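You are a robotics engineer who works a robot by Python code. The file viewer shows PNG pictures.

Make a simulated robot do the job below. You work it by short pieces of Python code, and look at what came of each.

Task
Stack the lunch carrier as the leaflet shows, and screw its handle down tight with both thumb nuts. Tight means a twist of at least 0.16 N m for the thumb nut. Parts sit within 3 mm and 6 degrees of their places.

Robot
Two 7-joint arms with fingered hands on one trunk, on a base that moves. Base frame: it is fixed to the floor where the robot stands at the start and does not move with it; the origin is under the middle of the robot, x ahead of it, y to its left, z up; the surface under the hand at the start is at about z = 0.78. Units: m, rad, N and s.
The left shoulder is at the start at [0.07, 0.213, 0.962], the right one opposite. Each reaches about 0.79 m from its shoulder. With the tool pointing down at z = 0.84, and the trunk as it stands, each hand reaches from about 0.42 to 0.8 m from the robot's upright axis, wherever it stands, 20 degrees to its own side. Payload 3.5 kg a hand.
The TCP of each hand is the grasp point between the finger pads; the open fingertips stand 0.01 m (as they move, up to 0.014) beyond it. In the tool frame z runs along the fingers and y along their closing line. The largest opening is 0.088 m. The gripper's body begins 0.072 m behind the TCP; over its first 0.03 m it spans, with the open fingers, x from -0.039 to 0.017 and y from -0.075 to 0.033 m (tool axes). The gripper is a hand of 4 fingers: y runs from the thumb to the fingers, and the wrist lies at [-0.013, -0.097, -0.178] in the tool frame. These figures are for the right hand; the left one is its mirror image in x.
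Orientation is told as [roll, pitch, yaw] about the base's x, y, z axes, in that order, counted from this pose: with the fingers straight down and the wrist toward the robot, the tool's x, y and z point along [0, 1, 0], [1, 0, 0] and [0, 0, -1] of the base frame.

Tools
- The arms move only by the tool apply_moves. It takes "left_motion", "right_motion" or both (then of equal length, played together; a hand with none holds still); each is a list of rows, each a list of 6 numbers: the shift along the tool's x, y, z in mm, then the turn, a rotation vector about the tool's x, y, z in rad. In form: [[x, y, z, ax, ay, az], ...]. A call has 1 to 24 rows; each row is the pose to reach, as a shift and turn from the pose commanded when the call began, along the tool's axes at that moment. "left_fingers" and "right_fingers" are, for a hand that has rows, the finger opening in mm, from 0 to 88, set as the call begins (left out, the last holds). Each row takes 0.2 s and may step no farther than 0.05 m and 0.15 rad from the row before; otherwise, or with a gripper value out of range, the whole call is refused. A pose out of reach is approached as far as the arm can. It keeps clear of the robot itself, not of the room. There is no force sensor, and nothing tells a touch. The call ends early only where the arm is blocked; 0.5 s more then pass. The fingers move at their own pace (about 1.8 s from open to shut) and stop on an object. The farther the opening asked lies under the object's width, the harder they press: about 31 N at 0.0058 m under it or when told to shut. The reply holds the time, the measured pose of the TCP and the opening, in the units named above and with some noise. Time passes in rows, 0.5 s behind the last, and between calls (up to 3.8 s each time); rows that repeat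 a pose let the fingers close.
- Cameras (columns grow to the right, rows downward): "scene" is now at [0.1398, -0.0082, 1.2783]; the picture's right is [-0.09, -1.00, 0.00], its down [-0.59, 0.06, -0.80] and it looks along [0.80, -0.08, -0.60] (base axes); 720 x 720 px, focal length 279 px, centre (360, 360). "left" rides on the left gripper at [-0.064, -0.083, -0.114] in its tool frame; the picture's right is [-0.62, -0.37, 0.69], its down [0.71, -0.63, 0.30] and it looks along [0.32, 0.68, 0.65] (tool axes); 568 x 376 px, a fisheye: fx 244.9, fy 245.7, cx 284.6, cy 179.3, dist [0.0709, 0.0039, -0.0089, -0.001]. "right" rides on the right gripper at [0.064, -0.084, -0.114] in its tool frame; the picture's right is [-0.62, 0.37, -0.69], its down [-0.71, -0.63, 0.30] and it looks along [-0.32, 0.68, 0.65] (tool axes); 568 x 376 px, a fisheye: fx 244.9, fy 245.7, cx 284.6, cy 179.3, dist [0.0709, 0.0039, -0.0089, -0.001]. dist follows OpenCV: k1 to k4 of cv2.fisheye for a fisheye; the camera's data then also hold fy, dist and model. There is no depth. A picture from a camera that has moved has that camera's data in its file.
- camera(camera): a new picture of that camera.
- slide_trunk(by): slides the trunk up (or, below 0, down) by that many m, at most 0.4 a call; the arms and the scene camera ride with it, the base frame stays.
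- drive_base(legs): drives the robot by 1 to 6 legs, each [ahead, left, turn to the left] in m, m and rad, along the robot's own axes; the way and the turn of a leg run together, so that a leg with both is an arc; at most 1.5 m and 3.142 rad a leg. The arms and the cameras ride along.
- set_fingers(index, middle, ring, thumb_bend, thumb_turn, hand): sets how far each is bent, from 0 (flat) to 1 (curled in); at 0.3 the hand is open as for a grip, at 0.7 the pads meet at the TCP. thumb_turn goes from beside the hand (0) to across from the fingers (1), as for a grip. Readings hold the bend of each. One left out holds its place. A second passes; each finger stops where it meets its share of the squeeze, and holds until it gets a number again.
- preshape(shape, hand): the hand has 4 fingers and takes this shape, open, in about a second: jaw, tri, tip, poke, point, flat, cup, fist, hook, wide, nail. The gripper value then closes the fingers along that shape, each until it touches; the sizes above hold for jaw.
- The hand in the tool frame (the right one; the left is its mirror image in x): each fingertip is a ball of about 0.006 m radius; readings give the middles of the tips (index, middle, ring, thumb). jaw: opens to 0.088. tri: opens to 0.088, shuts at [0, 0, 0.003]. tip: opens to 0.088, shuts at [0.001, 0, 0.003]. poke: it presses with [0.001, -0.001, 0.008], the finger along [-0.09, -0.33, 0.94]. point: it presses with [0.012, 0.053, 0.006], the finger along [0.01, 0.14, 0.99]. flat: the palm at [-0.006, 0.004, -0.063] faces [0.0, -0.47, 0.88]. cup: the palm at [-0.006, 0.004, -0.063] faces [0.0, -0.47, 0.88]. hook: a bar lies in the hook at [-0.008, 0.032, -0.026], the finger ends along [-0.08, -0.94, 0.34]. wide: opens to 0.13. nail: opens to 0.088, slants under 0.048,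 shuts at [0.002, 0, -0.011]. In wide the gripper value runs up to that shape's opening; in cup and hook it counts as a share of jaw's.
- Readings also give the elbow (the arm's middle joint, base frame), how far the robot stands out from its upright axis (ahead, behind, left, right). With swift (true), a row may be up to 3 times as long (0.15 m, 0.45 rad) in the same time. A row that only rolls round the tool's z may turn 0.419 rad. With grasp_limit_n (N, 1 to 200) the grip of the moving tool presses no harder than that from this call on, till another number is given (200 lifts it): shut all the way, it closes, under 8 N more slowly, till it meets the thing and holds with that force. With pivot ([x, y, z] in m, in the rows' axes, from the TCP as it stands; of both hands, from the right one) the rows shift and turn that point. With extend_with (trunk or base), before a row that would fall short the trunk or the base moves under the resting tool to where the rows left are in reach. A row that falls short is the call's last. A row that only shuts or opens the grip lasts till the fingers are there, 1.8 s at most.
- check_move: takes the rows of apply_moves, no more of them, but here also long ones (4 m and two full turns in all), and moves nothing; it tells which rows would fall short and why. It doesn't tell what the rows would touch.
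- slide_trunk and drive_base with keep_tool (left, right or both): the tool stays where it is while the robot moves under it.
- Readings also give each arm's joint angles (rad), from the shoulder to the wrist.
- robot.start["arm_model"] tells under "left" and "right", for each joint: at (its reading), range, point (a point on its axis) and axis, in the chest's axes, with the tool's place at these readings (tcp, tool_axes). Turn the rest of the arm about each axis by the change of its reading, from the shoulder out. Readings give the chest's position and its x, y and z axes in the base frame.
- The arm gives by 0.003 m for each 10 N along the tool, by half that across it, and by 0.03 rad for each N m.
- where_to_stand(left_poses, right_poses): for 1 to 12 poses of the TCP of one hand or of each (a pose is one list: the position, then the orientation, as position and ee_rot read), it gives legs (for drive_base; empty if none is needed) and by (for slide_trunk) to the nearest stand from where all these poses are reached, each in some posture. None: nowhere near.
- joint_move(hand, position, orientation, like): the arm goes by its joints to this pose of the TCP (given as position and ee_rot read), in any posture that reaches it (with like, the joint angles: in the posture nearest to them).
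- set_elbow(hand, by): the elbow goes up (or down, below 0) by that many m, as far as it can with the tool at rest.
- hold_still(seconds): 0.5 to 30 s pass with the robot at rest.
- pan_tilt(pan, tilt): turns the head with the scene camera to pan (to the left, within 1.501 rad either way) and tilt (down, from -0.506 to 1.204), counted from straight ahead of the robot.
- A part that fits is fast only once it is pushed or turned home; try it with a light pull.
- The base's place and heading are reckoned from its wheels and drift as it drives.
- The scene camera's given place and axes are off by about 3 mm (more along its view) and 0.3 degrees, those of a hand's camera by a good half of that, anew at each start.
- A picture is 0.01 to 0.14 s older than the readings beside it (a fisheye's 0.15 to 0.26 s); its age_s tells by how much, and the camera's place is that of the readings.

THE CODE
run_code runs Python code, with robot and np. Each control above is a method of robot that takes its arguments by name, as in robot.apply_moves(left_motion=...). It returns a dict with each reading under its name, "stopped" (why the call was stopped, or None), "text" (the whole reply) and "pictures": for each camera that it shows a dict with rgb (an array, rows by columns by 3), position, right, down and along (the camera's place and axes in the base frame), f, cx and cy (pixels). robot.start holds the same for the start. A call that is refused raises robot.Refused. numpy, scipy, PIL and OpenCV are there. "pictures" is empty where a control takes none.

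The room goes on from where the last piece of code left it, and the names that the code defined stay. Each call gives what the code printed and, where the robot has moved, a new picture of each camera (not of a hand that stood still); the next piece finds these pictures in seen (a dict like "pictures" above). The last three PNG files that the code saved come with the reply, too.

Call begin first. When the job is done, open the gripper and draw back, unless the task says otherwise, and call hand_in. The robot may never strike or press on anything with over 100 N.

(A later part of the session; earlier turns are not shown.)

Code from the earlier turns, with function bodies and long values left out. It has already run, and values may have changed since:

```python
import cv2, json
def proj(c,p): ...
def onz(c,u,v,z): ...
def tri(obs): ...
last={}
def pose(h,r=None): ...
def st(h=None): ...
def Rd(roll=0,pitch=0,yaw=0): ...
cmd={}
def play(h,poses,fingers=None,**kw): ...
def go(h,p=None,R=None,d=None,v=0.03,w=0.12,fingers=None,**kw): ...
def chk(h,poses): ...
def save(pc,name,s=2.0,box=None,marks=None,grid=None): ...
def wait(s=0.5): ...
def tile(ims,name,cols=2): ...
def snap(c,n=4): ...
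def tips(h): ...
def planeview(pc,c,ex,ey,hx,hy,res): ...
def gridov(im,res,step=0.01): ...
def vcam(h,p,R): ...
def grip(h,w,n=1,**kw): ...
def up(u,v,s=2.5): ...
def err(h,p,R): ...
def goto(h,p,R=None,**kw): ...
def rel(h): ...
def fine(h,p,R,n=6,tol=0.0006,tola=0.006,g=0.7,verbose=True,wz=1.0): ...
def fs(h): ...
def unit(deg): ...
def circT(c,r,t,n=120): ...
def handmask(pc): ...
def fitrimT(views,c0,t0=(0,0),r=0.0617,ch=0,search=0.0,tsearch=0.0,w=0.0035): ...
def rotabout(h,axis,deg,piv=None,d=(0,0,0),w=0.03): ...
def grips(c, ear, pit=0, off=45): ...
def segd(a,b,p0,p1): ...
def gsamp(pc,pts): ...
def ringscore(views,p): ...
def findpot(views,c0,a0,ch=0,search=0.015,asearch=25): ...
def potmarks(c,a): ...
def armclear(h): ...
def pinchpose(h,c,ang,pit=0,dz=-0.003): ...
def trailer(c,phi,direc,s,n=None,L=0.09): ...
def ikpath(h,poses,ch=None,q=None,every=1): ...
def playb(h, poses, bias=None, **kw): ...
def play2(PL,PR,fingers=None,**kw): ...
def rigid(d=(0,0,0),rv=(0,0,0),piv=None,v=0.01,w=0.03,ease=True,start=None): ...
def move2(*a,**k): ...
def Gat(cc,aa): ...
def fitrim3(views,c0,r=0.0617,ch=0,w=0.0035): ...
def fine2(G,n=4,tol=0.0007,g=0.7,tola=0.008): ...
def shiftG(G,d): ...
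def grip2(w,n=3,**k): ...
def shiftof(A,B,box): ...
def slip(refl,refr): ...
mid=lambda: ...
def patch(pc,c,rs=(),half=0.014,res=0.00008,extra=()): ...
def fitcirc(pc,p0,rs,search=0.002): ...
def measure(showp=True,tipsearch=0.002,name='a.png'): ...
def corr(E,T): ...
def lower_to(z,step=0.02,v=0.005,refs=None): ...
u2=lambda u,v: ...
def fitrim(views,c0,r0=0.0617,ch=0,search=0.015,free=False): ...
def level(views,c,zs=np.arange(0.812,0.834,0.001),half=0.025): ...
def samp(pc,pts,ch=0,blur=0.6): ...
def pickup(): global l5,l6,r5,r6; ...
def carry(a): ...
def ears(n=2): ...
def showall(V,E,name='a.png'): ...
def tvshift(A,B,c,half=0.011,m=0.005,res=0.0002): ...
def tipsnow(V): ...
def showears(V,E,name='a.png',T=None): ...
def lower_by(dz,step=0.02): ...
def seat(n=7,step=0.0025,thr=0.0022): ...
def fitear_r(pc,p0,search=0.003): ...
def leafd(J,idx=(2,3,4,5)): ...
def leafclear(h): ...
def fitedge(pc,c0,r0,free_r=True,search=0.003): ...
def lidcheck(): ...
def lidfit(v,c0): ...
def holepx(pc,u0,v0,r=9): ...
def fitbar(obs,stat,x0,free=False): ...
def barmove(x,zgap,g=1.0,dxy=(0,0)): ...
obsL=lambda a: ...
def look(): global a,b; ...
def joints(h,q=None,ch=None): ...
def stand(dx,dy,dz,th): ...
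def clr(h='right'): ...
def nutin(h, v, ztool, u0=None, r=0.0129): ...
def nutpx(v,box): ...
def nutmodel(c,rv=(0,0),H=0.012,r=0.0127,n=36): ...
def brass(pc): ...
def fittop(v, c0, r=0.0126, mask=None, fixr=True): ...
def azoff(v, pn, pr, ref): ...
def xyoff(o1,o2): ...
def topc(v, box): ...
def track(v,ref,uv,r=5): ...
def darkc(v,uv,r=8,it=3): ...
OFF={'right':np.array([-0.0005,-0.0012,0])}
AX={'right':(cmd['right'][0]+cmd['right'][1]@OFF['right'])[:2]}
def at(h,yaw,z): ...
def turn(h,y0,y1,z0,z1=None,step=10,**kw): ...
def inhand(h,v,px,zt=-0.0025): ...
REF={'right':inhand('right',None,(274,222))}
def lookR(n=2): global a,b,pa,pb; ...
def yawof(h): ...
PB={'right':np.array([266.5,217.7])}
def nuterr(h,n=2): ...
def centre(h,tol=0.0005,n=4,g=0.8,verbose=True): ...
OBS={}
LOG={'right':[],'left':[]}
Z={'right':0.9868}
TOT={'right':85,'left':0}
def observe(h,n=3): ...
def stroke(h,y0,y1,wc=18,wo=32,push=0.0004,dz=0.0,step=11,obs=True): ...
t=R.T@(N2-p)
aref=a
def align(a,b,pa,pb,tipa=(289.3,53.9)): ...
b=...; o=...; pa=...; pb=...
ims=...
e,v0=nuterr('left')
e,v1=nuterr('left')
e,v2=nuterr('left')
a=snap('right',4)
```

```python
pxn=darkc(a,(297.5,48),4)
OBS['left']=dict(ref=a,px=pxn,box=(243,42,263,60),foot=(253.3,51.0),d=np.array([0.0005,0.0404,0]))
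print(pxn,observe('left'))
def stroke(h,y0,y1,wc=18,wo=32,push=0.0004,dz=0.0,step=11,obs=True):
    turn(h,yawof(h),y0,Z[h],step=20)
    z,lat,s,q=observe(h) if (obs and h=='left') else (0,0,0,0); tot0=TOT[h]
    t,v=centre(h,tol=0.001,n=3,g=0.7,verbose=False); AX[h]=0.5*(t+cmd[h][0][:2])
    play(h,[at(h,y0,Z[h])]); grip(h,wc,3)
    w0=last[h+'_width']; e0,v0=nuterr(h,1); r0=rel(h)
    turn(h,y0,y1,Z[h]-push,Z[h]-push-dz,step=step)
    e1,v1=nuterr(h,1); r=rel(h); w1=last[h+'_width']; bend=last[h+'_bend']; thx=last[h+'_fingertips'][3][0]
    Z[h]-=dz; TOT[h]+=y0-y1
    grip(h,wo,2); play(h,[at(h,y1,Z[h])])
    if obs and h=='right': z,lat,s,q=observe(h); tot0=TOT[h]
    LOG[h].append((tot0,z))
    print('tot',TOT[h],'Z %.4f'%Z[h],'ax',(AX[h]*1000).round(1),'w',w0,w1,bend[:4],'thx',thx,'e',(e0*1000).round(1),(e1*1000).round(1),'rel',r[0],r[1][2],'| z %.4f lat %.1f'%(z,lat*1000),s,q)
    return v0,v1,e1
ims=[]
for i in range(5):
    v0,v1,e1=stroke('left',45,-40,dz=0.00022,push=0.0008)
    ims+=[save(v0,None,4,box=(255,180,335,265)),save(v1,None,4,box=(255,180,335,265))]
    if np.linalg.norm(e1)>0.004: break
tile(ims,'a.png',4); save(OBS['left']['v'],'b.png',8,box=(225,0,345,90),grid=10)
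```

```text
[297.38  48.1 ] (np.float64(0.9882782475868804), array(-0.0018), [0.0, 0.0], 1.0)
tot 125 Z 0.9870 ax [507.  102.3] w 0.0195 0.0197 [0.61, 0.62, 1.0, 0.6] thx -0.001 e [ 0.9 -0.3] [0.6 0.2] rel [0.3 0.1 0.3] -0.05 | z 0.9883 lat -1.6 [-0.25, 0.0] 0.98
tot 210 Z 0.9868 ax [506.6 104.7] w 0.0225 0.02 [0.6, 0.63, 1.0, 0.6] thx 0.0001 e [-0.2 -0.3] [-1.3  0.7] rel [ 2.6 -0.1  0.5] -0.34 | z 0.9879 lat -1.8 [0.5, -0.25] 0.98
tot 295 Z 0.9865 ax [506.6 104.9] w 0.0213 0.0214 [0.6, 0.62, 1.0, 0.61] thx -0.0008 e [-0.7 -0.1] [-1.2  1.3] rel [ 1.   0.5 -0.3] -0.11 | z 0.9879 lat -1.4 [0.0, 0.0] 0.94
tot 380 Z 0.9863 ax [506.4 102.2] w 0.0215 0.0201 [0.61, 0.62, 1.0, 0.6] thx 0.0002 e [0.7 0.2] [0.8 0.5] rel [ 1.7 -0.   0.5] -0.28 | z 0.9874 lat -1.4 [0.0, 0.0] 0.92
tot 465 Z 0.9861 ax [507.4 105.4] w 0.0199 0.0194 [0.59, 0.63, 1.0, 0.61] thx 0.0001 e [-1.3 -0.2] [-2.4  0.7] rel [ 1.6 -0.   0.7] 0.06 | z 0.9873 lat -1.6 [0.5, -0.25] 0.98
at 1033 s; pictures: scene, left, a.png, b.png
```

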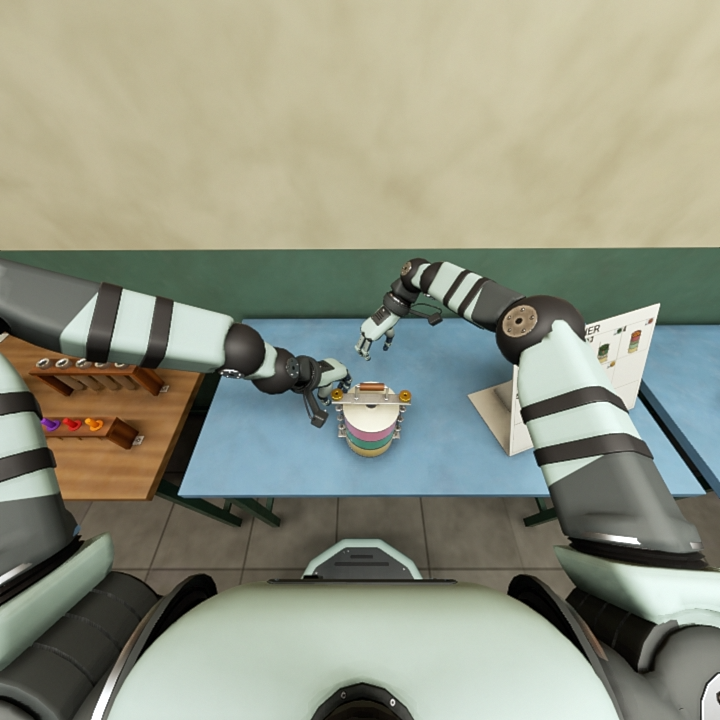

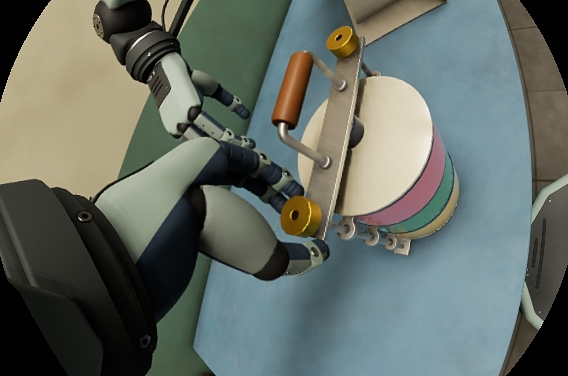

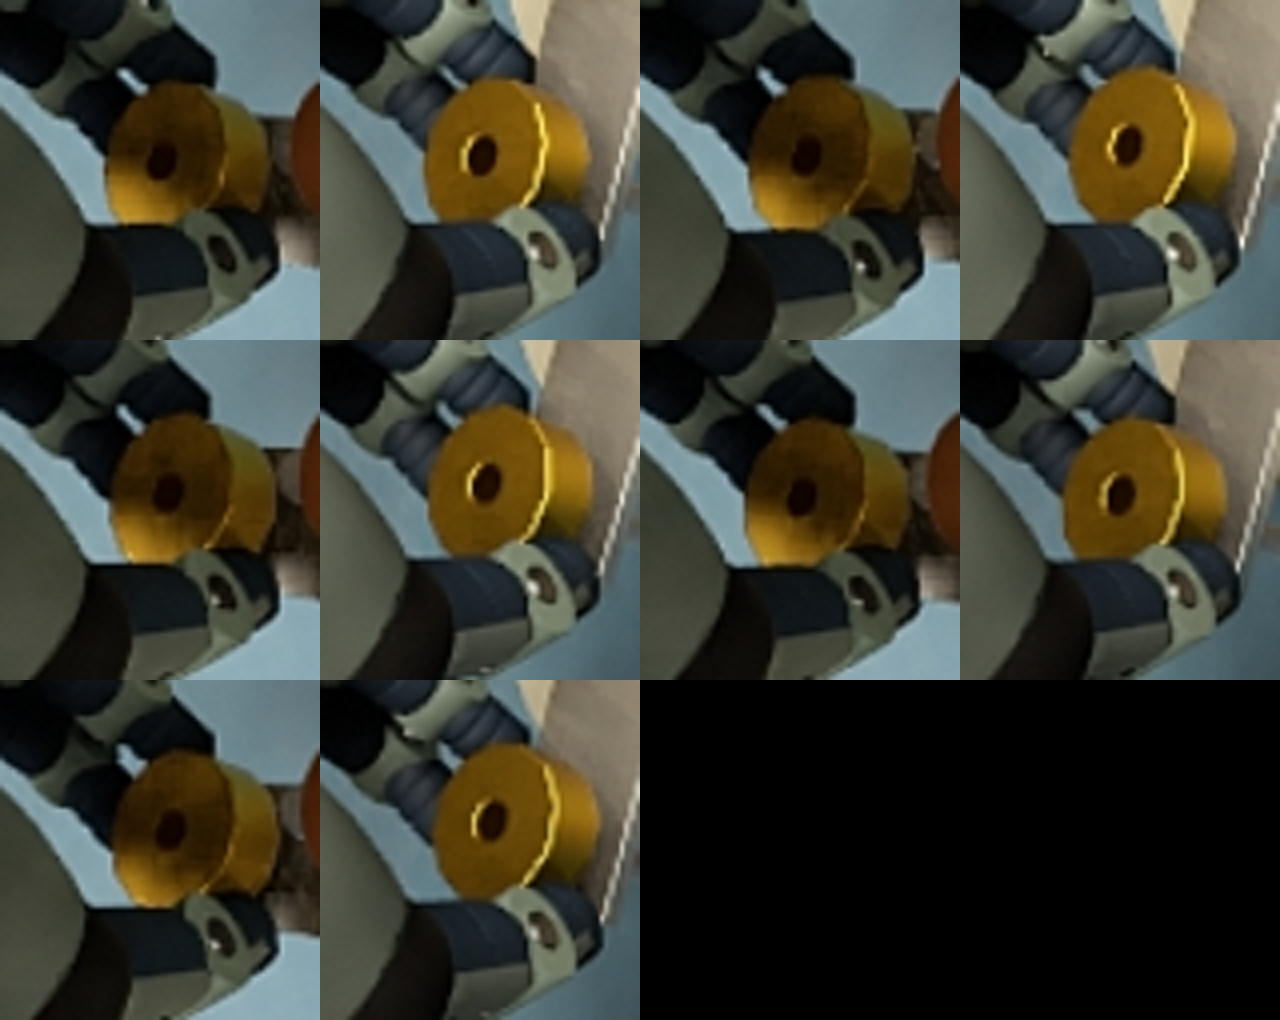

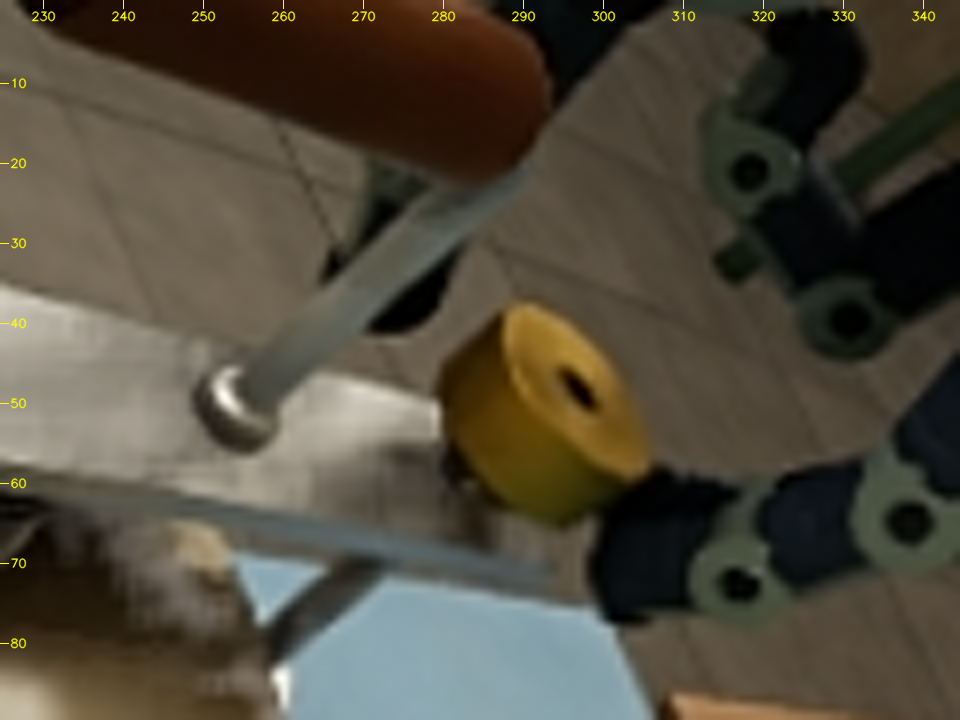

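```python
ims=[]
for i in range(8):
    v0,v1,e1=stroke('left',45,-40,dz=0.00023,push=0.0003)
    ims+=[save(v1,None,4,box=(255,180,335,265))]
    if np.linalg.norm(e1)>0.004: break
tile(ims,'a.png',4); save(OBS['left']['v'],'b.png',8,box=(225,0,345,90),grid=10)
```

```text
tot 550 Z 0.9859 ax [507.1 104.1] w 0.0215 0.0211 [0.6, 0.63, 1.0, 0.61] thx 0.0001 e [-0.5 -0.2] [-1.2  0.6] rel [ 1.4 -0.3 -0.9] -0.05 | z 0.9872 lat -1.6 [0.0, 0.0] 0.95
tot 635 Z 0.9856 ax [507.  104.3] w 0.0198 0.0212 [0.61, 0.62, 1.0, 0.6] thx -0.0008 e [ 0.4 -0.4] [-0.3  0.8] rel [-0.  -0.3 -1.3] 0.01 | z 0.9869 lat -1.7 [0.0, 0.0] 0.93
tot 720 Z 0.9854 ax [506.7 103.9] w 0.0202 0.0207 [0.6, 0.62, 1.0, 0.61] thx 0.0003 e [-0.4 -0.1] [-0.9  0.9] rel [1.1 0.7 0.1] -0.11 | z 0.9867 lat -1.6 [0.0, 0.0] 0.94
tot 805 Z 0.9852 ax [506.6 104.2] w 0.0207 0.02 [0.6, 0.62, 1.0, 0.6] thx 0.0004 e [ 0.1 -0.2] [-0.5  0.1] rel [ 0.6 -0.7 -0.4] 0.01 | z 0.9864 lat -1.5 [0.0, 0.0] 0.96
tot 890 Z 0.9850 ax [506.5 104.3] w 0.0206 0.0195 [0.6, 0.62, 1.0, 0.61] thx 0.0 e [-0.7 -0.8] [-0.7  0.7] rel [ 1.8  0.1 -0.4] -0.11 | z 0.9861 lat -1.6 [0.0, 0.0] 0.96
tot 975 Z 0.9847 ax [506.7 104.3] w 0.0196 0.02 [0.61, 0.63, 1.0, 0.61] thx -0.0007 e [-0.9 -0.8] [-2.   0.8] rel [2.3 0.9 0.5] -0.28 | z 0.9859 lat -1.5 [0.0, 0.0] 0.96
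tot 1060 Z 0.9845 ax [506.5 104.3] w 0.0208 0.0201 [0.6, 0.63, 1.0, 0.6] thx -0.0002 e [-0.3 -0.5] [-1.2 -0.1] rel [ 1.4 -0.9  0.9] 0.07 | z 0.9857 lat -1.5 [0.0, -0.5] 0.92
tot 1145 Z 0.9843 ax [504.6 102.3] w 0.0202 0.0214 [0.61, 0.62, 1.0, 0.59] thx 0.0 e [-0.3  0.2] [ 0.4 -0.2] rel [ 2.5  0.9 -0.3] -0.05 | z 0.9854 lat -1.5 [0.0, -0.5] 0.93
at 1108 s; pictures: scene, left, a.png, b.png
```

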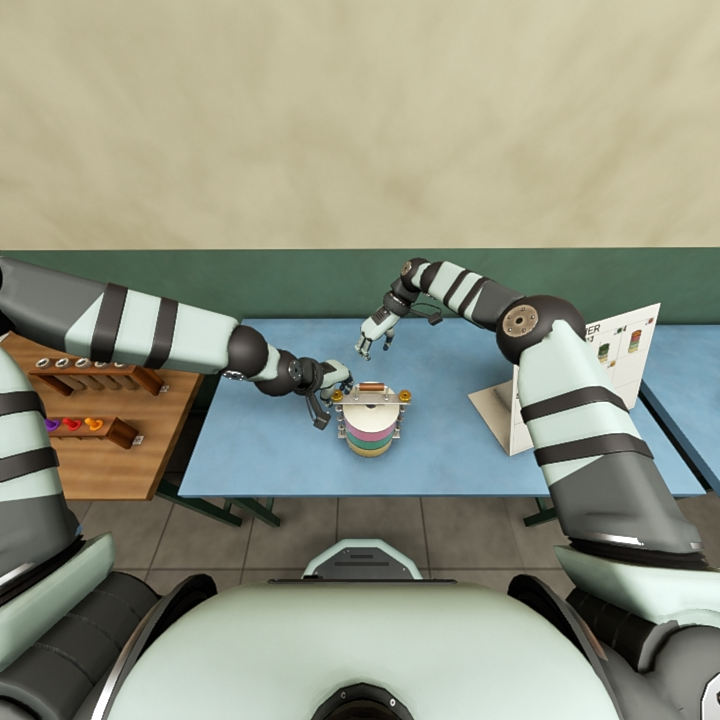

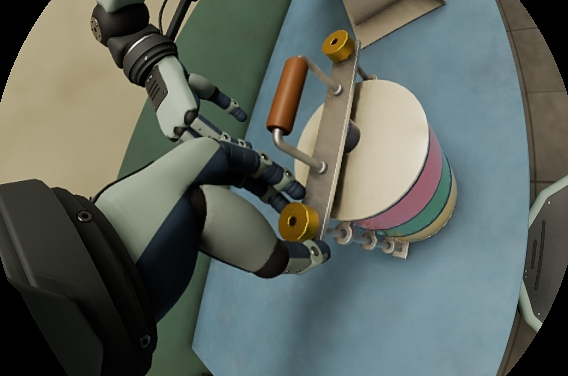

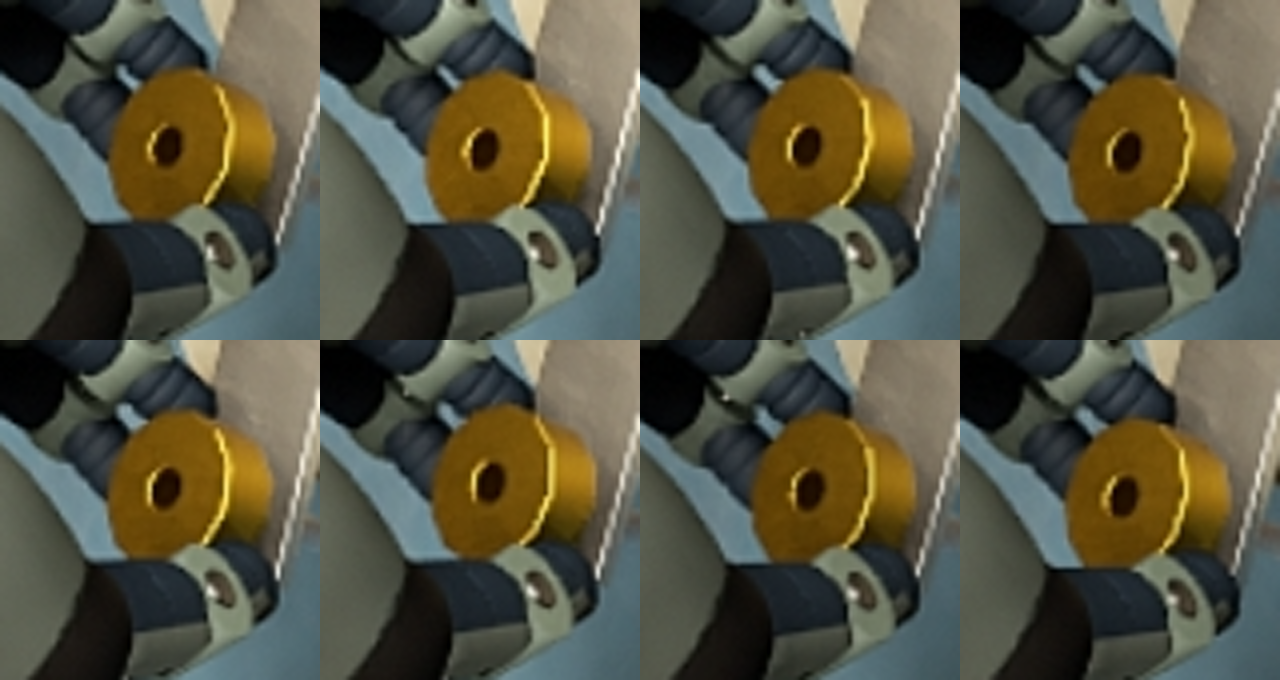

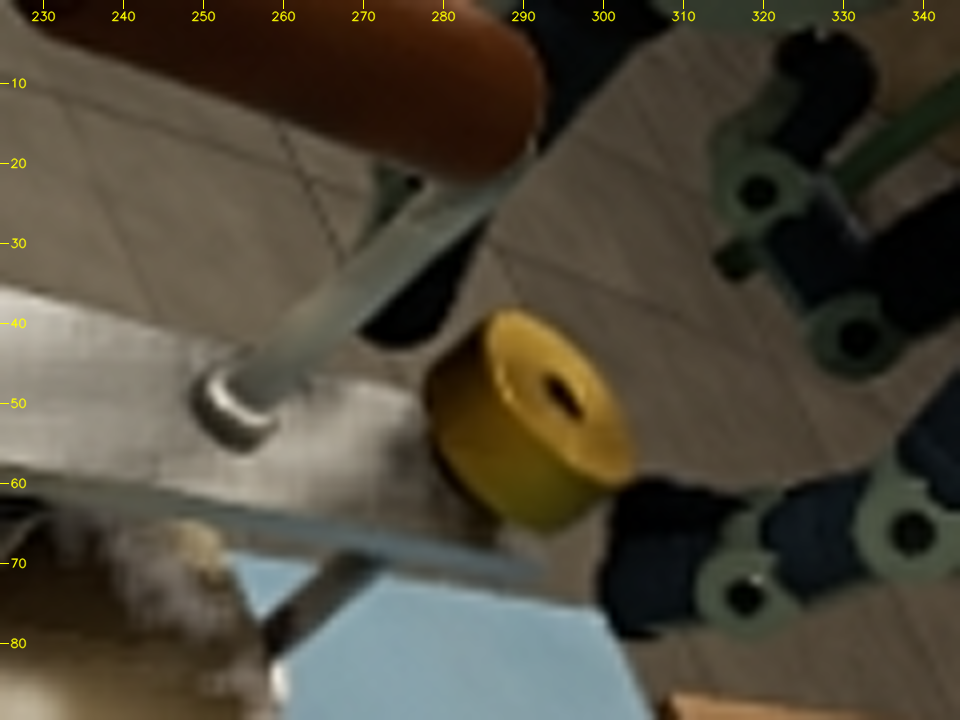

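```python
turn('left',yawof('left'),0,Z['left'],step=15); grip('left',40,2)
go('left',d=(0,0,0.06),v=0.015)
go('left',(0.56,0.21,1.04),Rd(0,0,-50))
go('left',(0.595,0.20,0.97),Rd(0,0,-125))
LOWL=(np.array([0.595,0.19,0.857]),Rd(0,0,-130))
print(chk('left',[LOWL]))
go('left',*LOWL,v=0.02); wait(0.5); st('left')
v=snap('left',8); print(v['position']); u=proj(v,np.array([0.507,0.103,0.975])).ravel(); print(u)
save(v,'a.png',10,box=(u[0]-55,u[1]-45,u[0]+45,u[1]+55),grid=10)
```

```text
every row is in reach
left fingertips at the last pose, as now bent (base frame): [[0.828, 0.121, 0.852], [0.834, 0.106, 0.852], [0.868, 0.107, 0.903], [0.879, 0.135, 0.853]]
left [0.5941 0.1877 0.8543] rpy deg [   0.     -0.34 -129.95] w 0.0368 q [1.681, 0.19, 0.403, 0.929, -0.124, -1.225, -2.21]
t 1119.8 stopped None chest [0.0728 0.048  1.202 ]
[0.603  0.2961 0.9714]
[140.5216  54.9444]
at 1120 s; pictures: scene, left, a.png
```

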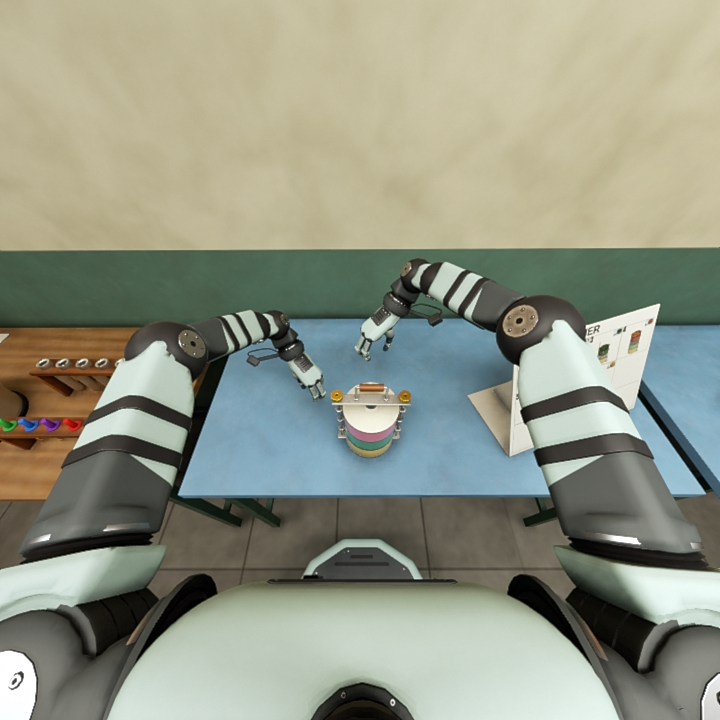

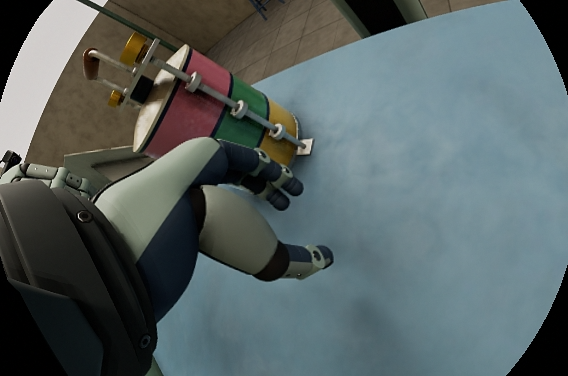

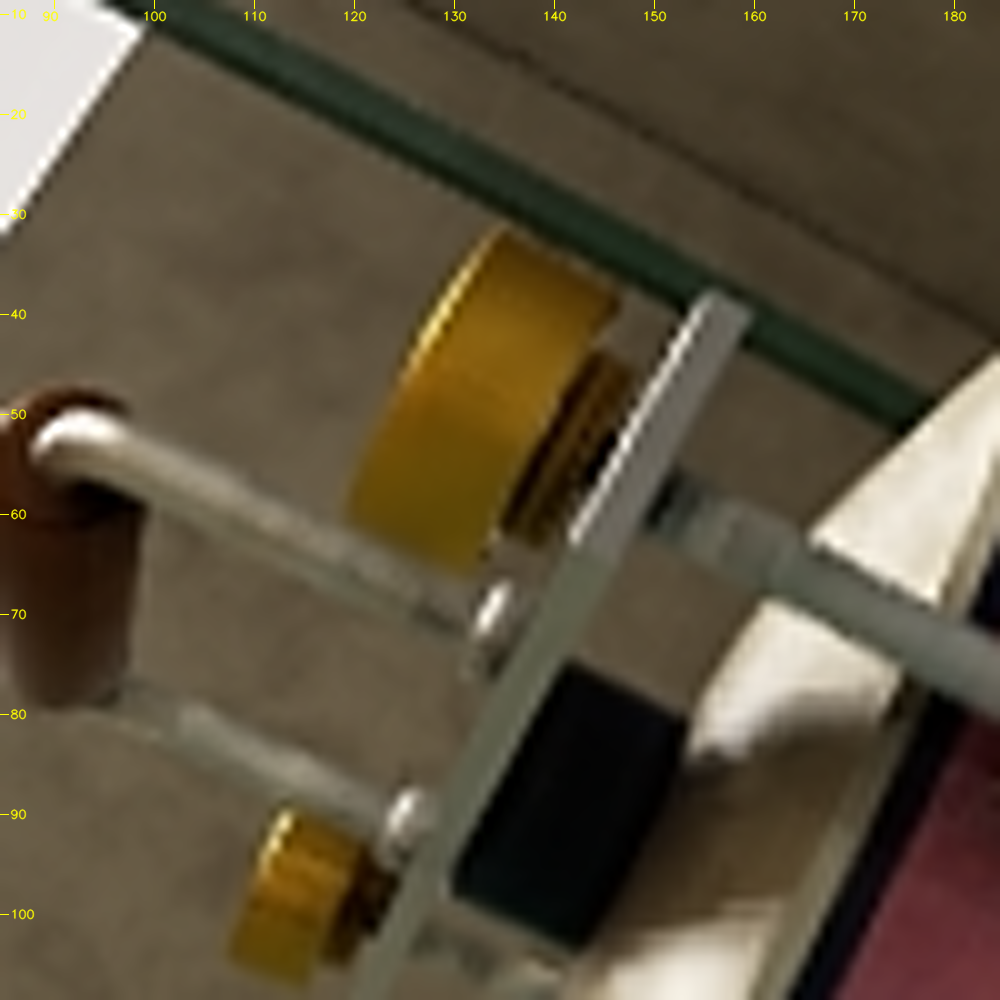

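```python
def sideview(v,c,half=0.02,res=0.00006,hz=0.016):
    d=np.array(c)-v['position']; d[2]=0; d/=np.linalg.norm(d); ex=np.array([d[1],-d[0],0])
    im=planeview(v,c,ex,[0,0,-1],half,hz,res); im=np.clip((im/255.)**0.7*255,0,255).astype(np.uint8).copy(); n=im.shape[0]
    for k in range(-20,21):
        y=int(round((n-1)/2-k*0.001/res)); cv2.line(im,(0,y),(14 if k%5==0 else 7,y),(255,255,0),1)
        if k%5==0: cv2.putText(im,'%.0f'%(c[2]*1000+k),(16,y+4),0,0.4,(255,255,0),1,cv2.LINE_AA)
    return im
NL=np.array([0.506,0.103,0.975]); NR=np.array([0.504,-0.042,0.975])
vlow=v
tile([sideview(v,NL),sideview(v,NR)],'a.png')
```

```text
at 1120 s; pictures: a.png
```

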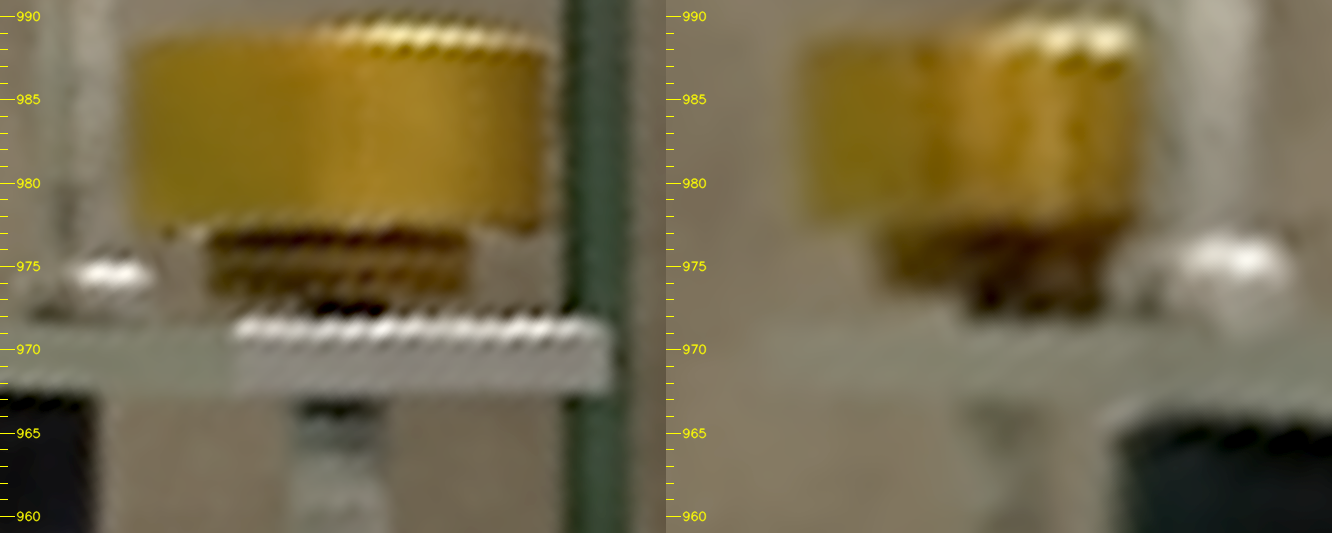

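```python
go('left',(0.595,0.20,0.97),Rd(0,0,-125),v=0.025)
go('left',(0.56,0.20,1.04),Rd(0,0,-50))
go('left',np.r_[AX['left']+[0.001,0.001],1.04],Rd(0,0,0),v=0.02)
go('left',np.r_[AX['left']+[0.001,0.001],Z['left']+0.015],v=0.015)
v=snap('left',2); px=darkc(v,proj(v,np.r_[NL[:2],0.988]).ravel(),8); P=onz(v,*px,0.988); print(px,P,pose('left')[0])
assert np.linalg.norm((P-pose('left')[0])[:2])<0.004
AX['left']=AX['left']+[0.001,0.001]
go('left',np.r_[AX['left'],Z['left']],v=0.008); PB['left']=np.array([296,218.3]); t,v=centre('left'); AX['left']=t
grip('left',32,2)
ims=[]
for i in range(5):
    v0,v1,e1=stroke('left',45,-40,dz=0.00023,push=0.0)
    ims+=[save(v1,None,4,box=(255,180,335,265))]
    if np.linalg.norm(e1)>0.004: break
tile(ims,'a.png',3); save(OBS['left']['v'],'b.png',8,box=(225,0,345,90),grid=10)
```

```text
[316.31 227.22] [0.4993 0.1011 0.988 ] [0.5059 0.1004 0.9973]
Traceback (most recent call last):
  File "code168", line 6, in <module>
    assert np.linalg.norm((P-pose('left')[0])[:2])<0.004
           ^^^^^^^^^^^^^^^^^^^^^^^^^^^^^^^^^^^^^^^^^^^^^
AssertionError
at 1127 s; pictures: scene, left
```

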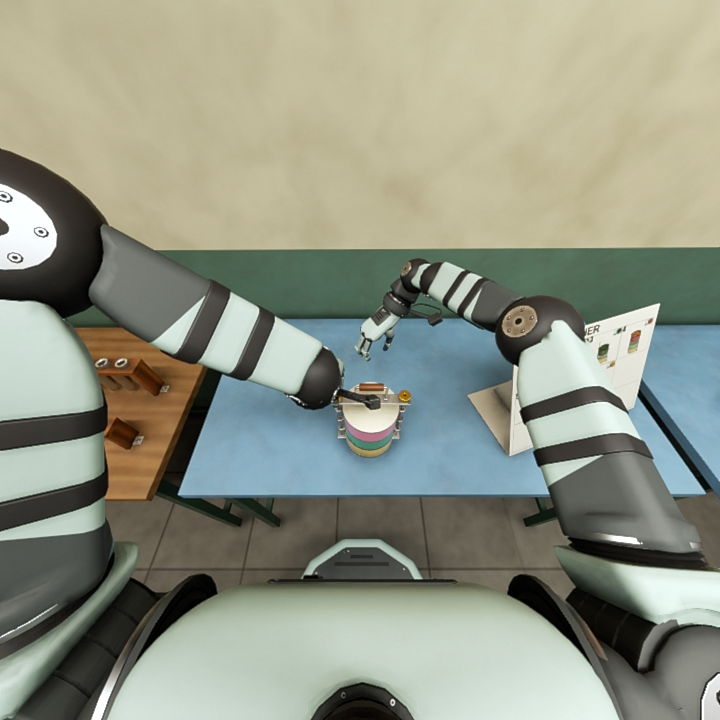

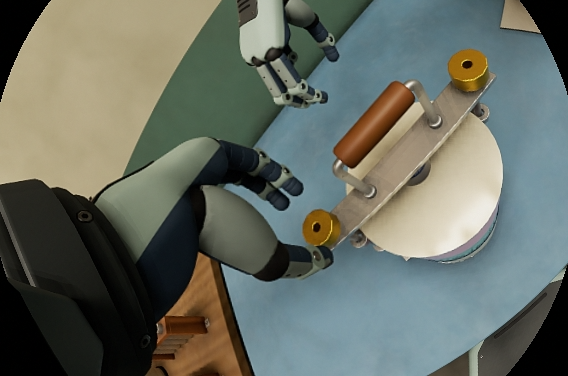

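```python
print(observe('left'))
a=OBS['left']['v']; print(tri([(a,*OBS['left']['px']),(v,*px)]), cmd['left'][0], rel('left'))
tile([save(OBS['left']['ref'],None,3,box=(70,0,340,200),grid=20),save(a,None,3,box=(70,0,340,200),grid=20)],'a.png')
print(shiftof(OBS['left']['ref'],a,(80,140,110,170)),shiftof(OBS['left']['ref'],a,(310,85,340,115)))
```

```text
(np.float64(0.9849720667744577), array(-0.0011), [-0.75, -1.5], 0.94)
(array([0.5023, 0.1035, 0.9847]), [[-1.1, -0.2], [-1.5, -0.1]]) [0.5056 0.1033 0.9993] (array([ 0.3, -2.8, -2. ]), array([ 0.06, -0.11, -0.11]))
([-0.25, 0.0], 0.99) ([0.0, -0.25], 1.0)
at 1127 s; pictures: a.png
```

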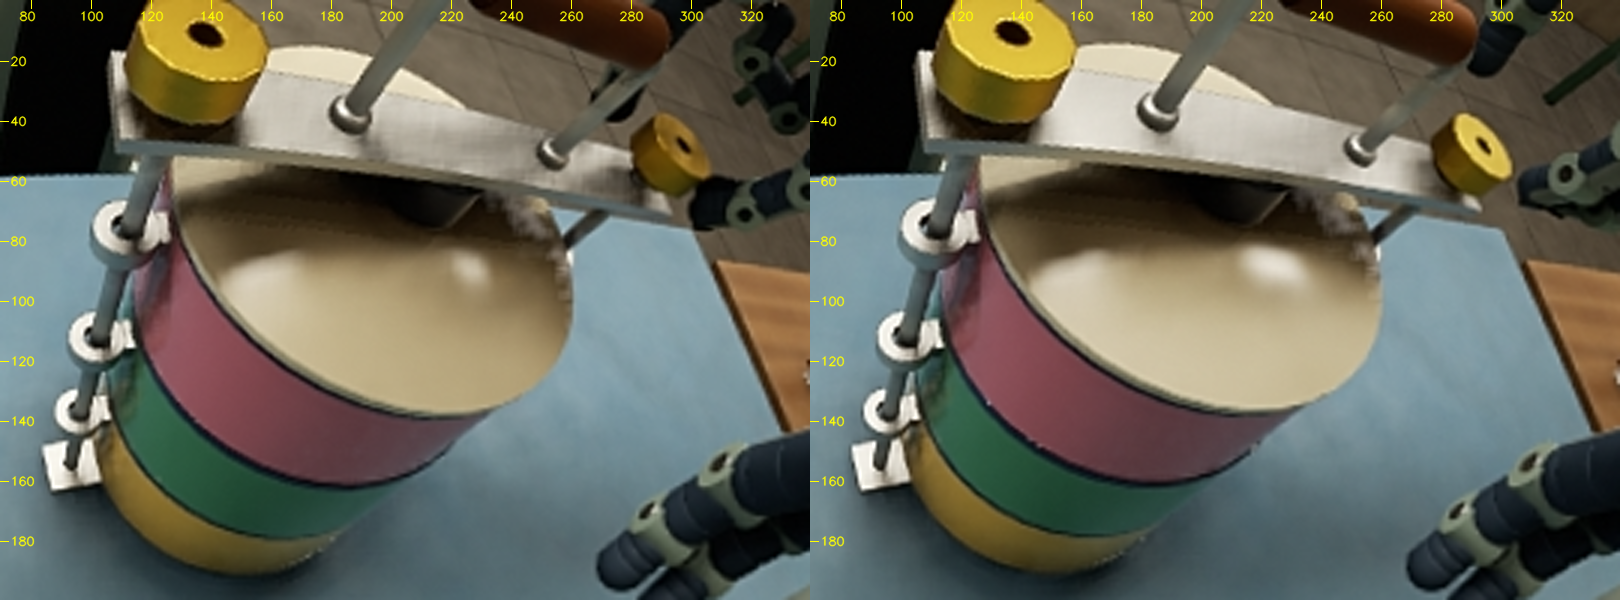

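```python
AX['left']=np.array([0.5030,0.1035])
go('left',np.r_[AX['left'],Z['left']+0.012],v=0.008)
go('left',np.r_[AX['left'],Z['left']],v=0.008); PB['left']=np.array([296,218.3]); t,v=centre('left'); AX['left']=t
grip('left',32,2)
ims=[]
for i in range(5):
    v0,v1,e1=stroke('left',45,-40,dz=0.00023,push=0.0)
    ims+=[save(v1,None,4,box=(255,180,335,265))]
    if np.linalg.norm(e1)>0.004: break
tile(ims,'a.png',3); save(OBS['left']['v'],'b.png',8,box=(225,0,345,90),grid=10)
```

```text
yaw 0.0 it 2 e [0.  0.2] cmd* [505.8 104.3] read [506.  104.5 983.3] px [295.77 218.13]
tot 1230 Z 0.9840 ax [503.4 103.9] w 0.0202 0.0195 [0.59, 0.62, 1.0, 0.62] thx -0.0008 e [-0.2  0.9] [-0.4  1.5] rel [-0.   1.5 -0.8] -0.22 | z 0.9848 lat -0.7 [-0.25, -1.0] 0.9
tot 1315 Z 0.9838 ax [504.7 104.2] w 0.0198 0.019 [0.6, 0.62, 1.0, 0.61] thx 0.0005 e [-0.5 -0.2] [-1.   0.4] rel [ 0.8  1.1 -0.4] 0.12 | z 0.9848 lat -0.8 [0.0, -1.5] 0.97
tot 1400 Z 0.9836 ax [504.4 104.5] w 0.0208 0.0185 [0.6, 0.62, 1.0, 0.6] thx 0.0001 e [-0.5 -1.1] [-1.  -0.4] rel [ 0.8  0.3 -0.1] -0.17 | z 0.9845 lat -0.7 [-0.25, -1.25] 0.93
tot 1485 Z 0.9833 ax [504.5 104.2] w 0.0197 0.0189 [0.59, 0.65, 1.0, 0.61] thx -0.0044 e [-0.3 -0.3] [-3.3  0.5] rel [ 3.7  3.  -0.1] 0.12 | z 0.9842 lat -0.7 [-0.25, -1.25] 0.94
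tot 1570 Z 0.9831 ax [503.5 101.9] w 0.0218 0.0149 [0.69, 0.63, 1.0, 0.64] thx 0.0016 e [0.2 0.6] [-0.2  5.2] rel [ 0.  -2.1  0.3] -0.16 | z 0.9842 lat -0.8 [0.0, -2.25] 0.96
at 1178 s; pictures: scene, left, a.png, b.png
```

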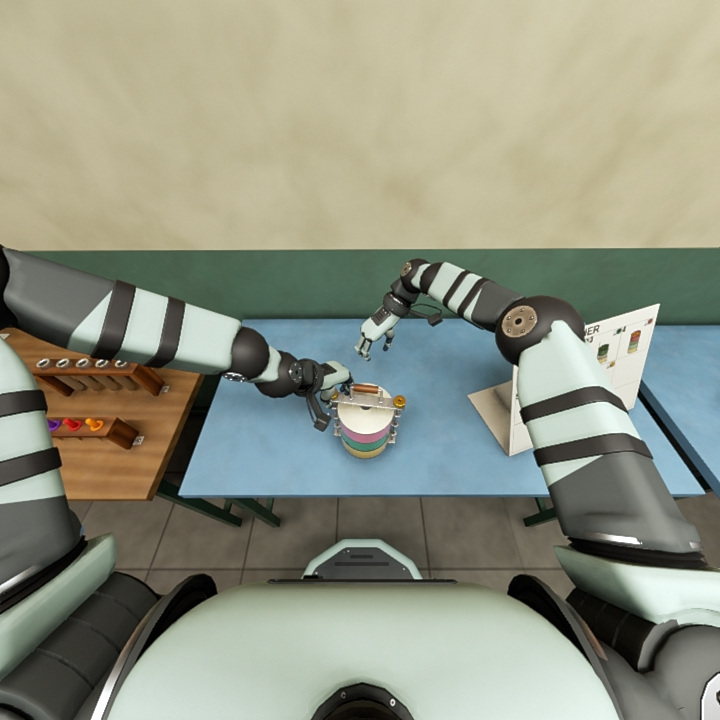

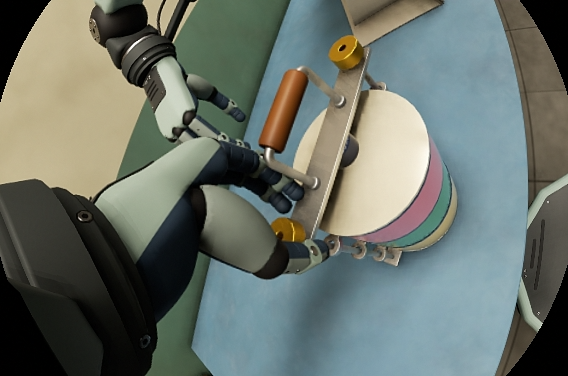

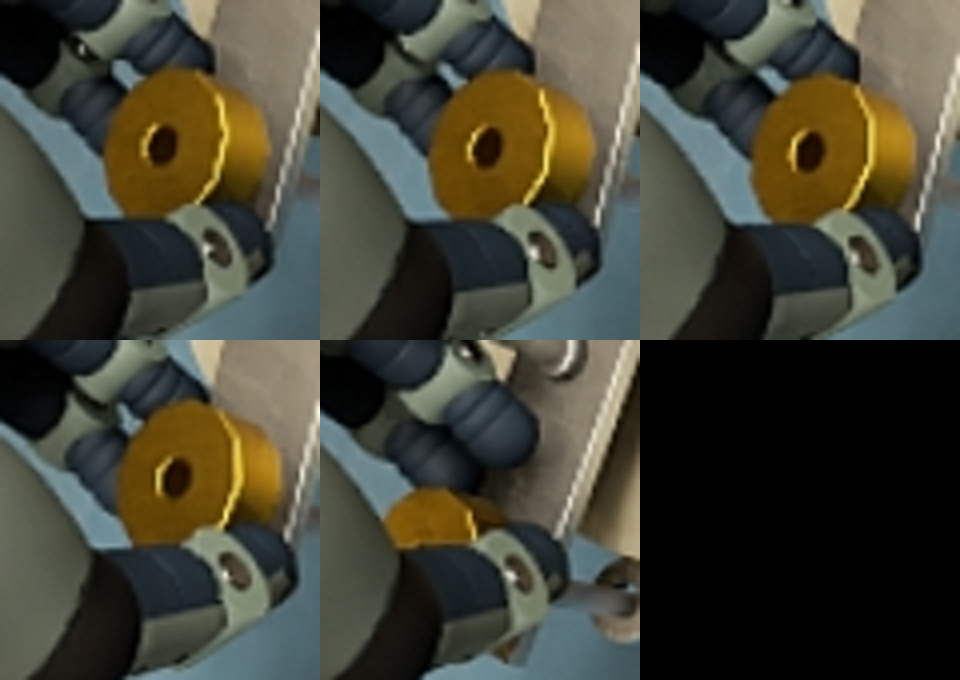

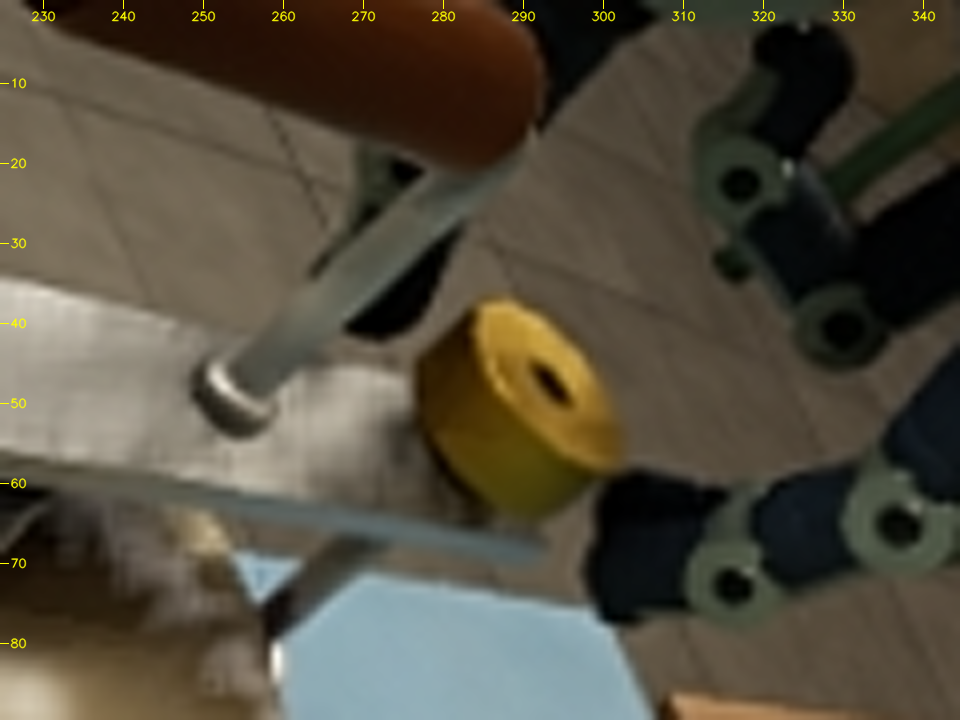

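```python
a=snap('right',4); b=snap('left',4)
tile([save(a,None,3,box=(70,0,340,200),grid=20),save(b,None,3,box=(200,80,420,280),grid=20)],'a.png')
go('left',d=(0,0,0.035),v=0.007)
a2=snap('right',4); b2=snap('left',4)
tile([save(a2,None,3,box=(70,0,340,200),grid=20),save(b2,None,2.2,box=(230,20,500,300),grid=20)],'b.png')
```

```text
at 1180 s; pictures: scene, left, a.png, b.png
```

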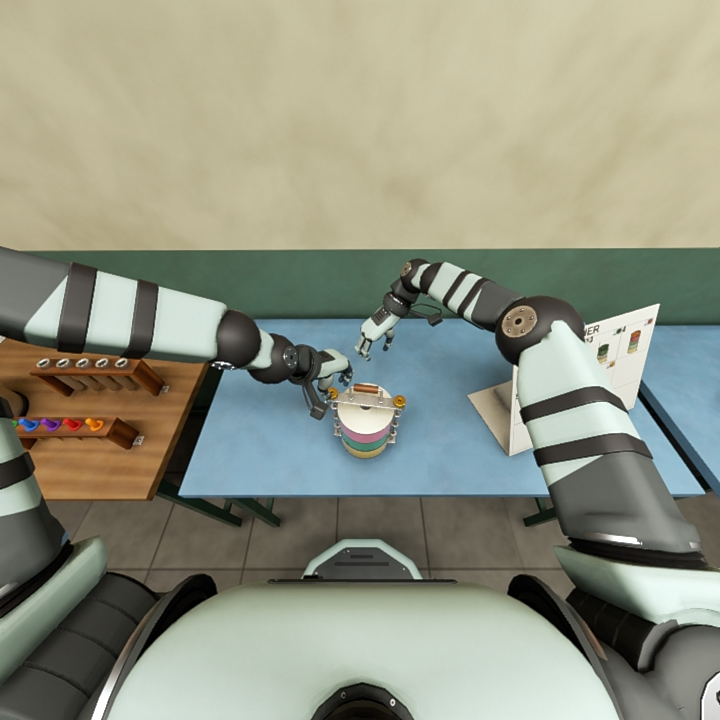

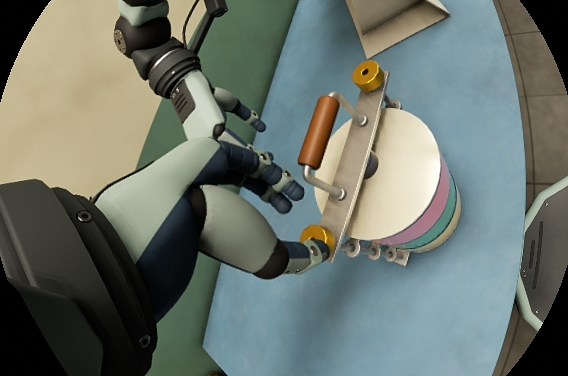

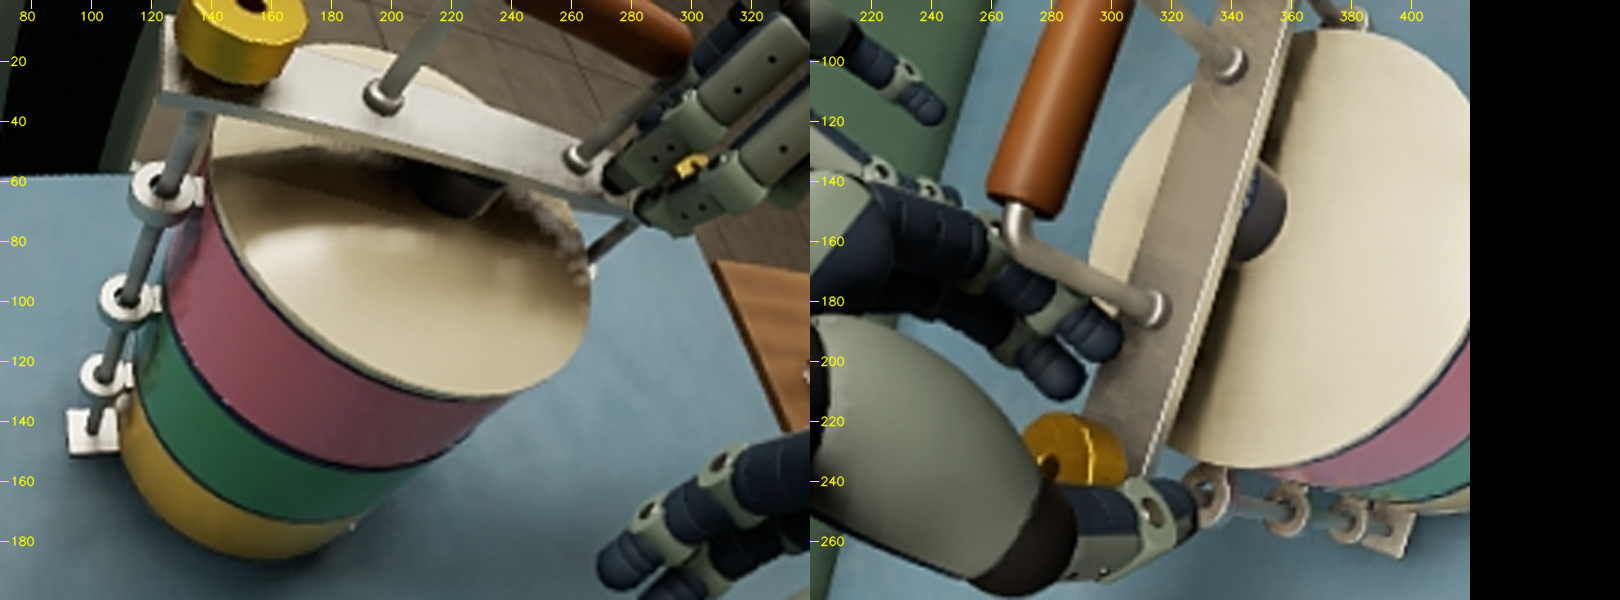

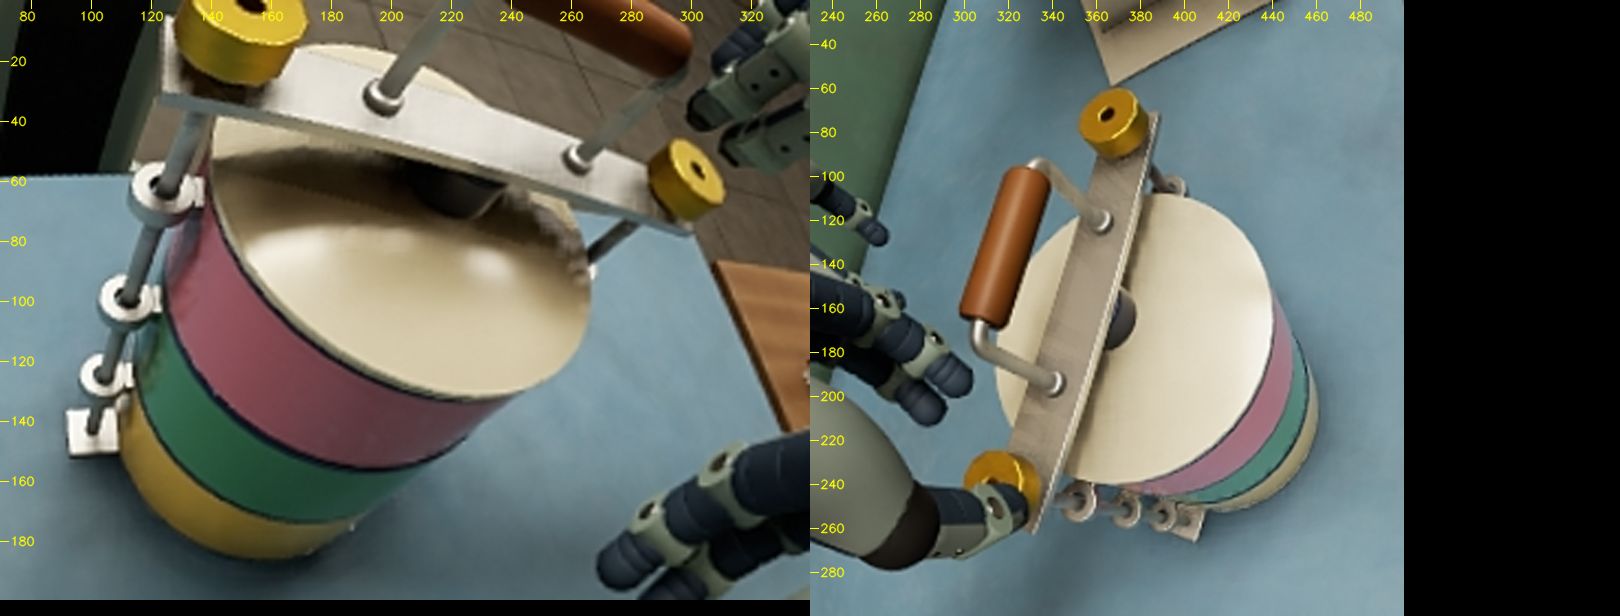

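```python
pR=darkc(b2,(365,73),5); pLa=darkc(a2,(300,56.5),4); pRa=darkc(a2,(153,1),1) if False else None
NR=onz(b2,*pR,0.9865); NL=onz(a2,*pLa,0.9845); print(pR,pLa,NR,NL)
fR,r1=tri([(a2,197.3,32),(b2,362.5,120.3)]); fL,r2=tri([(a2,262,52),(b2,340.5,193.7)]); print(fR,r1,fL,r2)
u=(fL-fR)[:2]; u/=np.linalg.norm(u); HD=np.degrees(np.arctan2(u[1],u[0]))-90; C=(fL+fR)/2; print('heading',HD,'centre',C,'nuts',C[:2]+0.0725*u,C[:2]-0.0725*u)
AX['left']=C[:2]+0.0725*u+[0.0005,0.001]; AX['right']=C[:2]-0.0725*u
go('left',np.r_[AX['left'],1.02],Rd(0,0,HD-38),fingers=40,v=0.01)
go('left',np.r_[AX['left'],0.998],v=0.01); 
v=snap('left',2); px=darkc(v,proj(v,np.r_[AX['left'],0.9865]).ravel(),8); P=onz(v,*px,0.9865); print(px,P,pose('left')[0],rel('left'))
```

```text
[364.72  71.66] [302.1   56.28] [ 0.4952 -0.0319  0.9865] [0.5088 0.1176 0.9845]
[0.4984 0.0084 0.9739] [[1.2, 0.9], [0.8, -1.0]] [0.5064 0.0724 0.9743] [[1.6, 0.8], [1.7, -1.1]]
heading -7.134032874571503 centre [0.5024 0.0404 0.9741] nuts [0.5114 0.1123] [ 0.4934 -0.0316]
[309.71 223.73] [0.5117 0.1137 0.9865] [0.5113 0.1127 0.9978] (array([-0.6, -0.6, -0.2]), array([0. , 0. , 0.1]))
at 1182 s; pictures: scene, left
```

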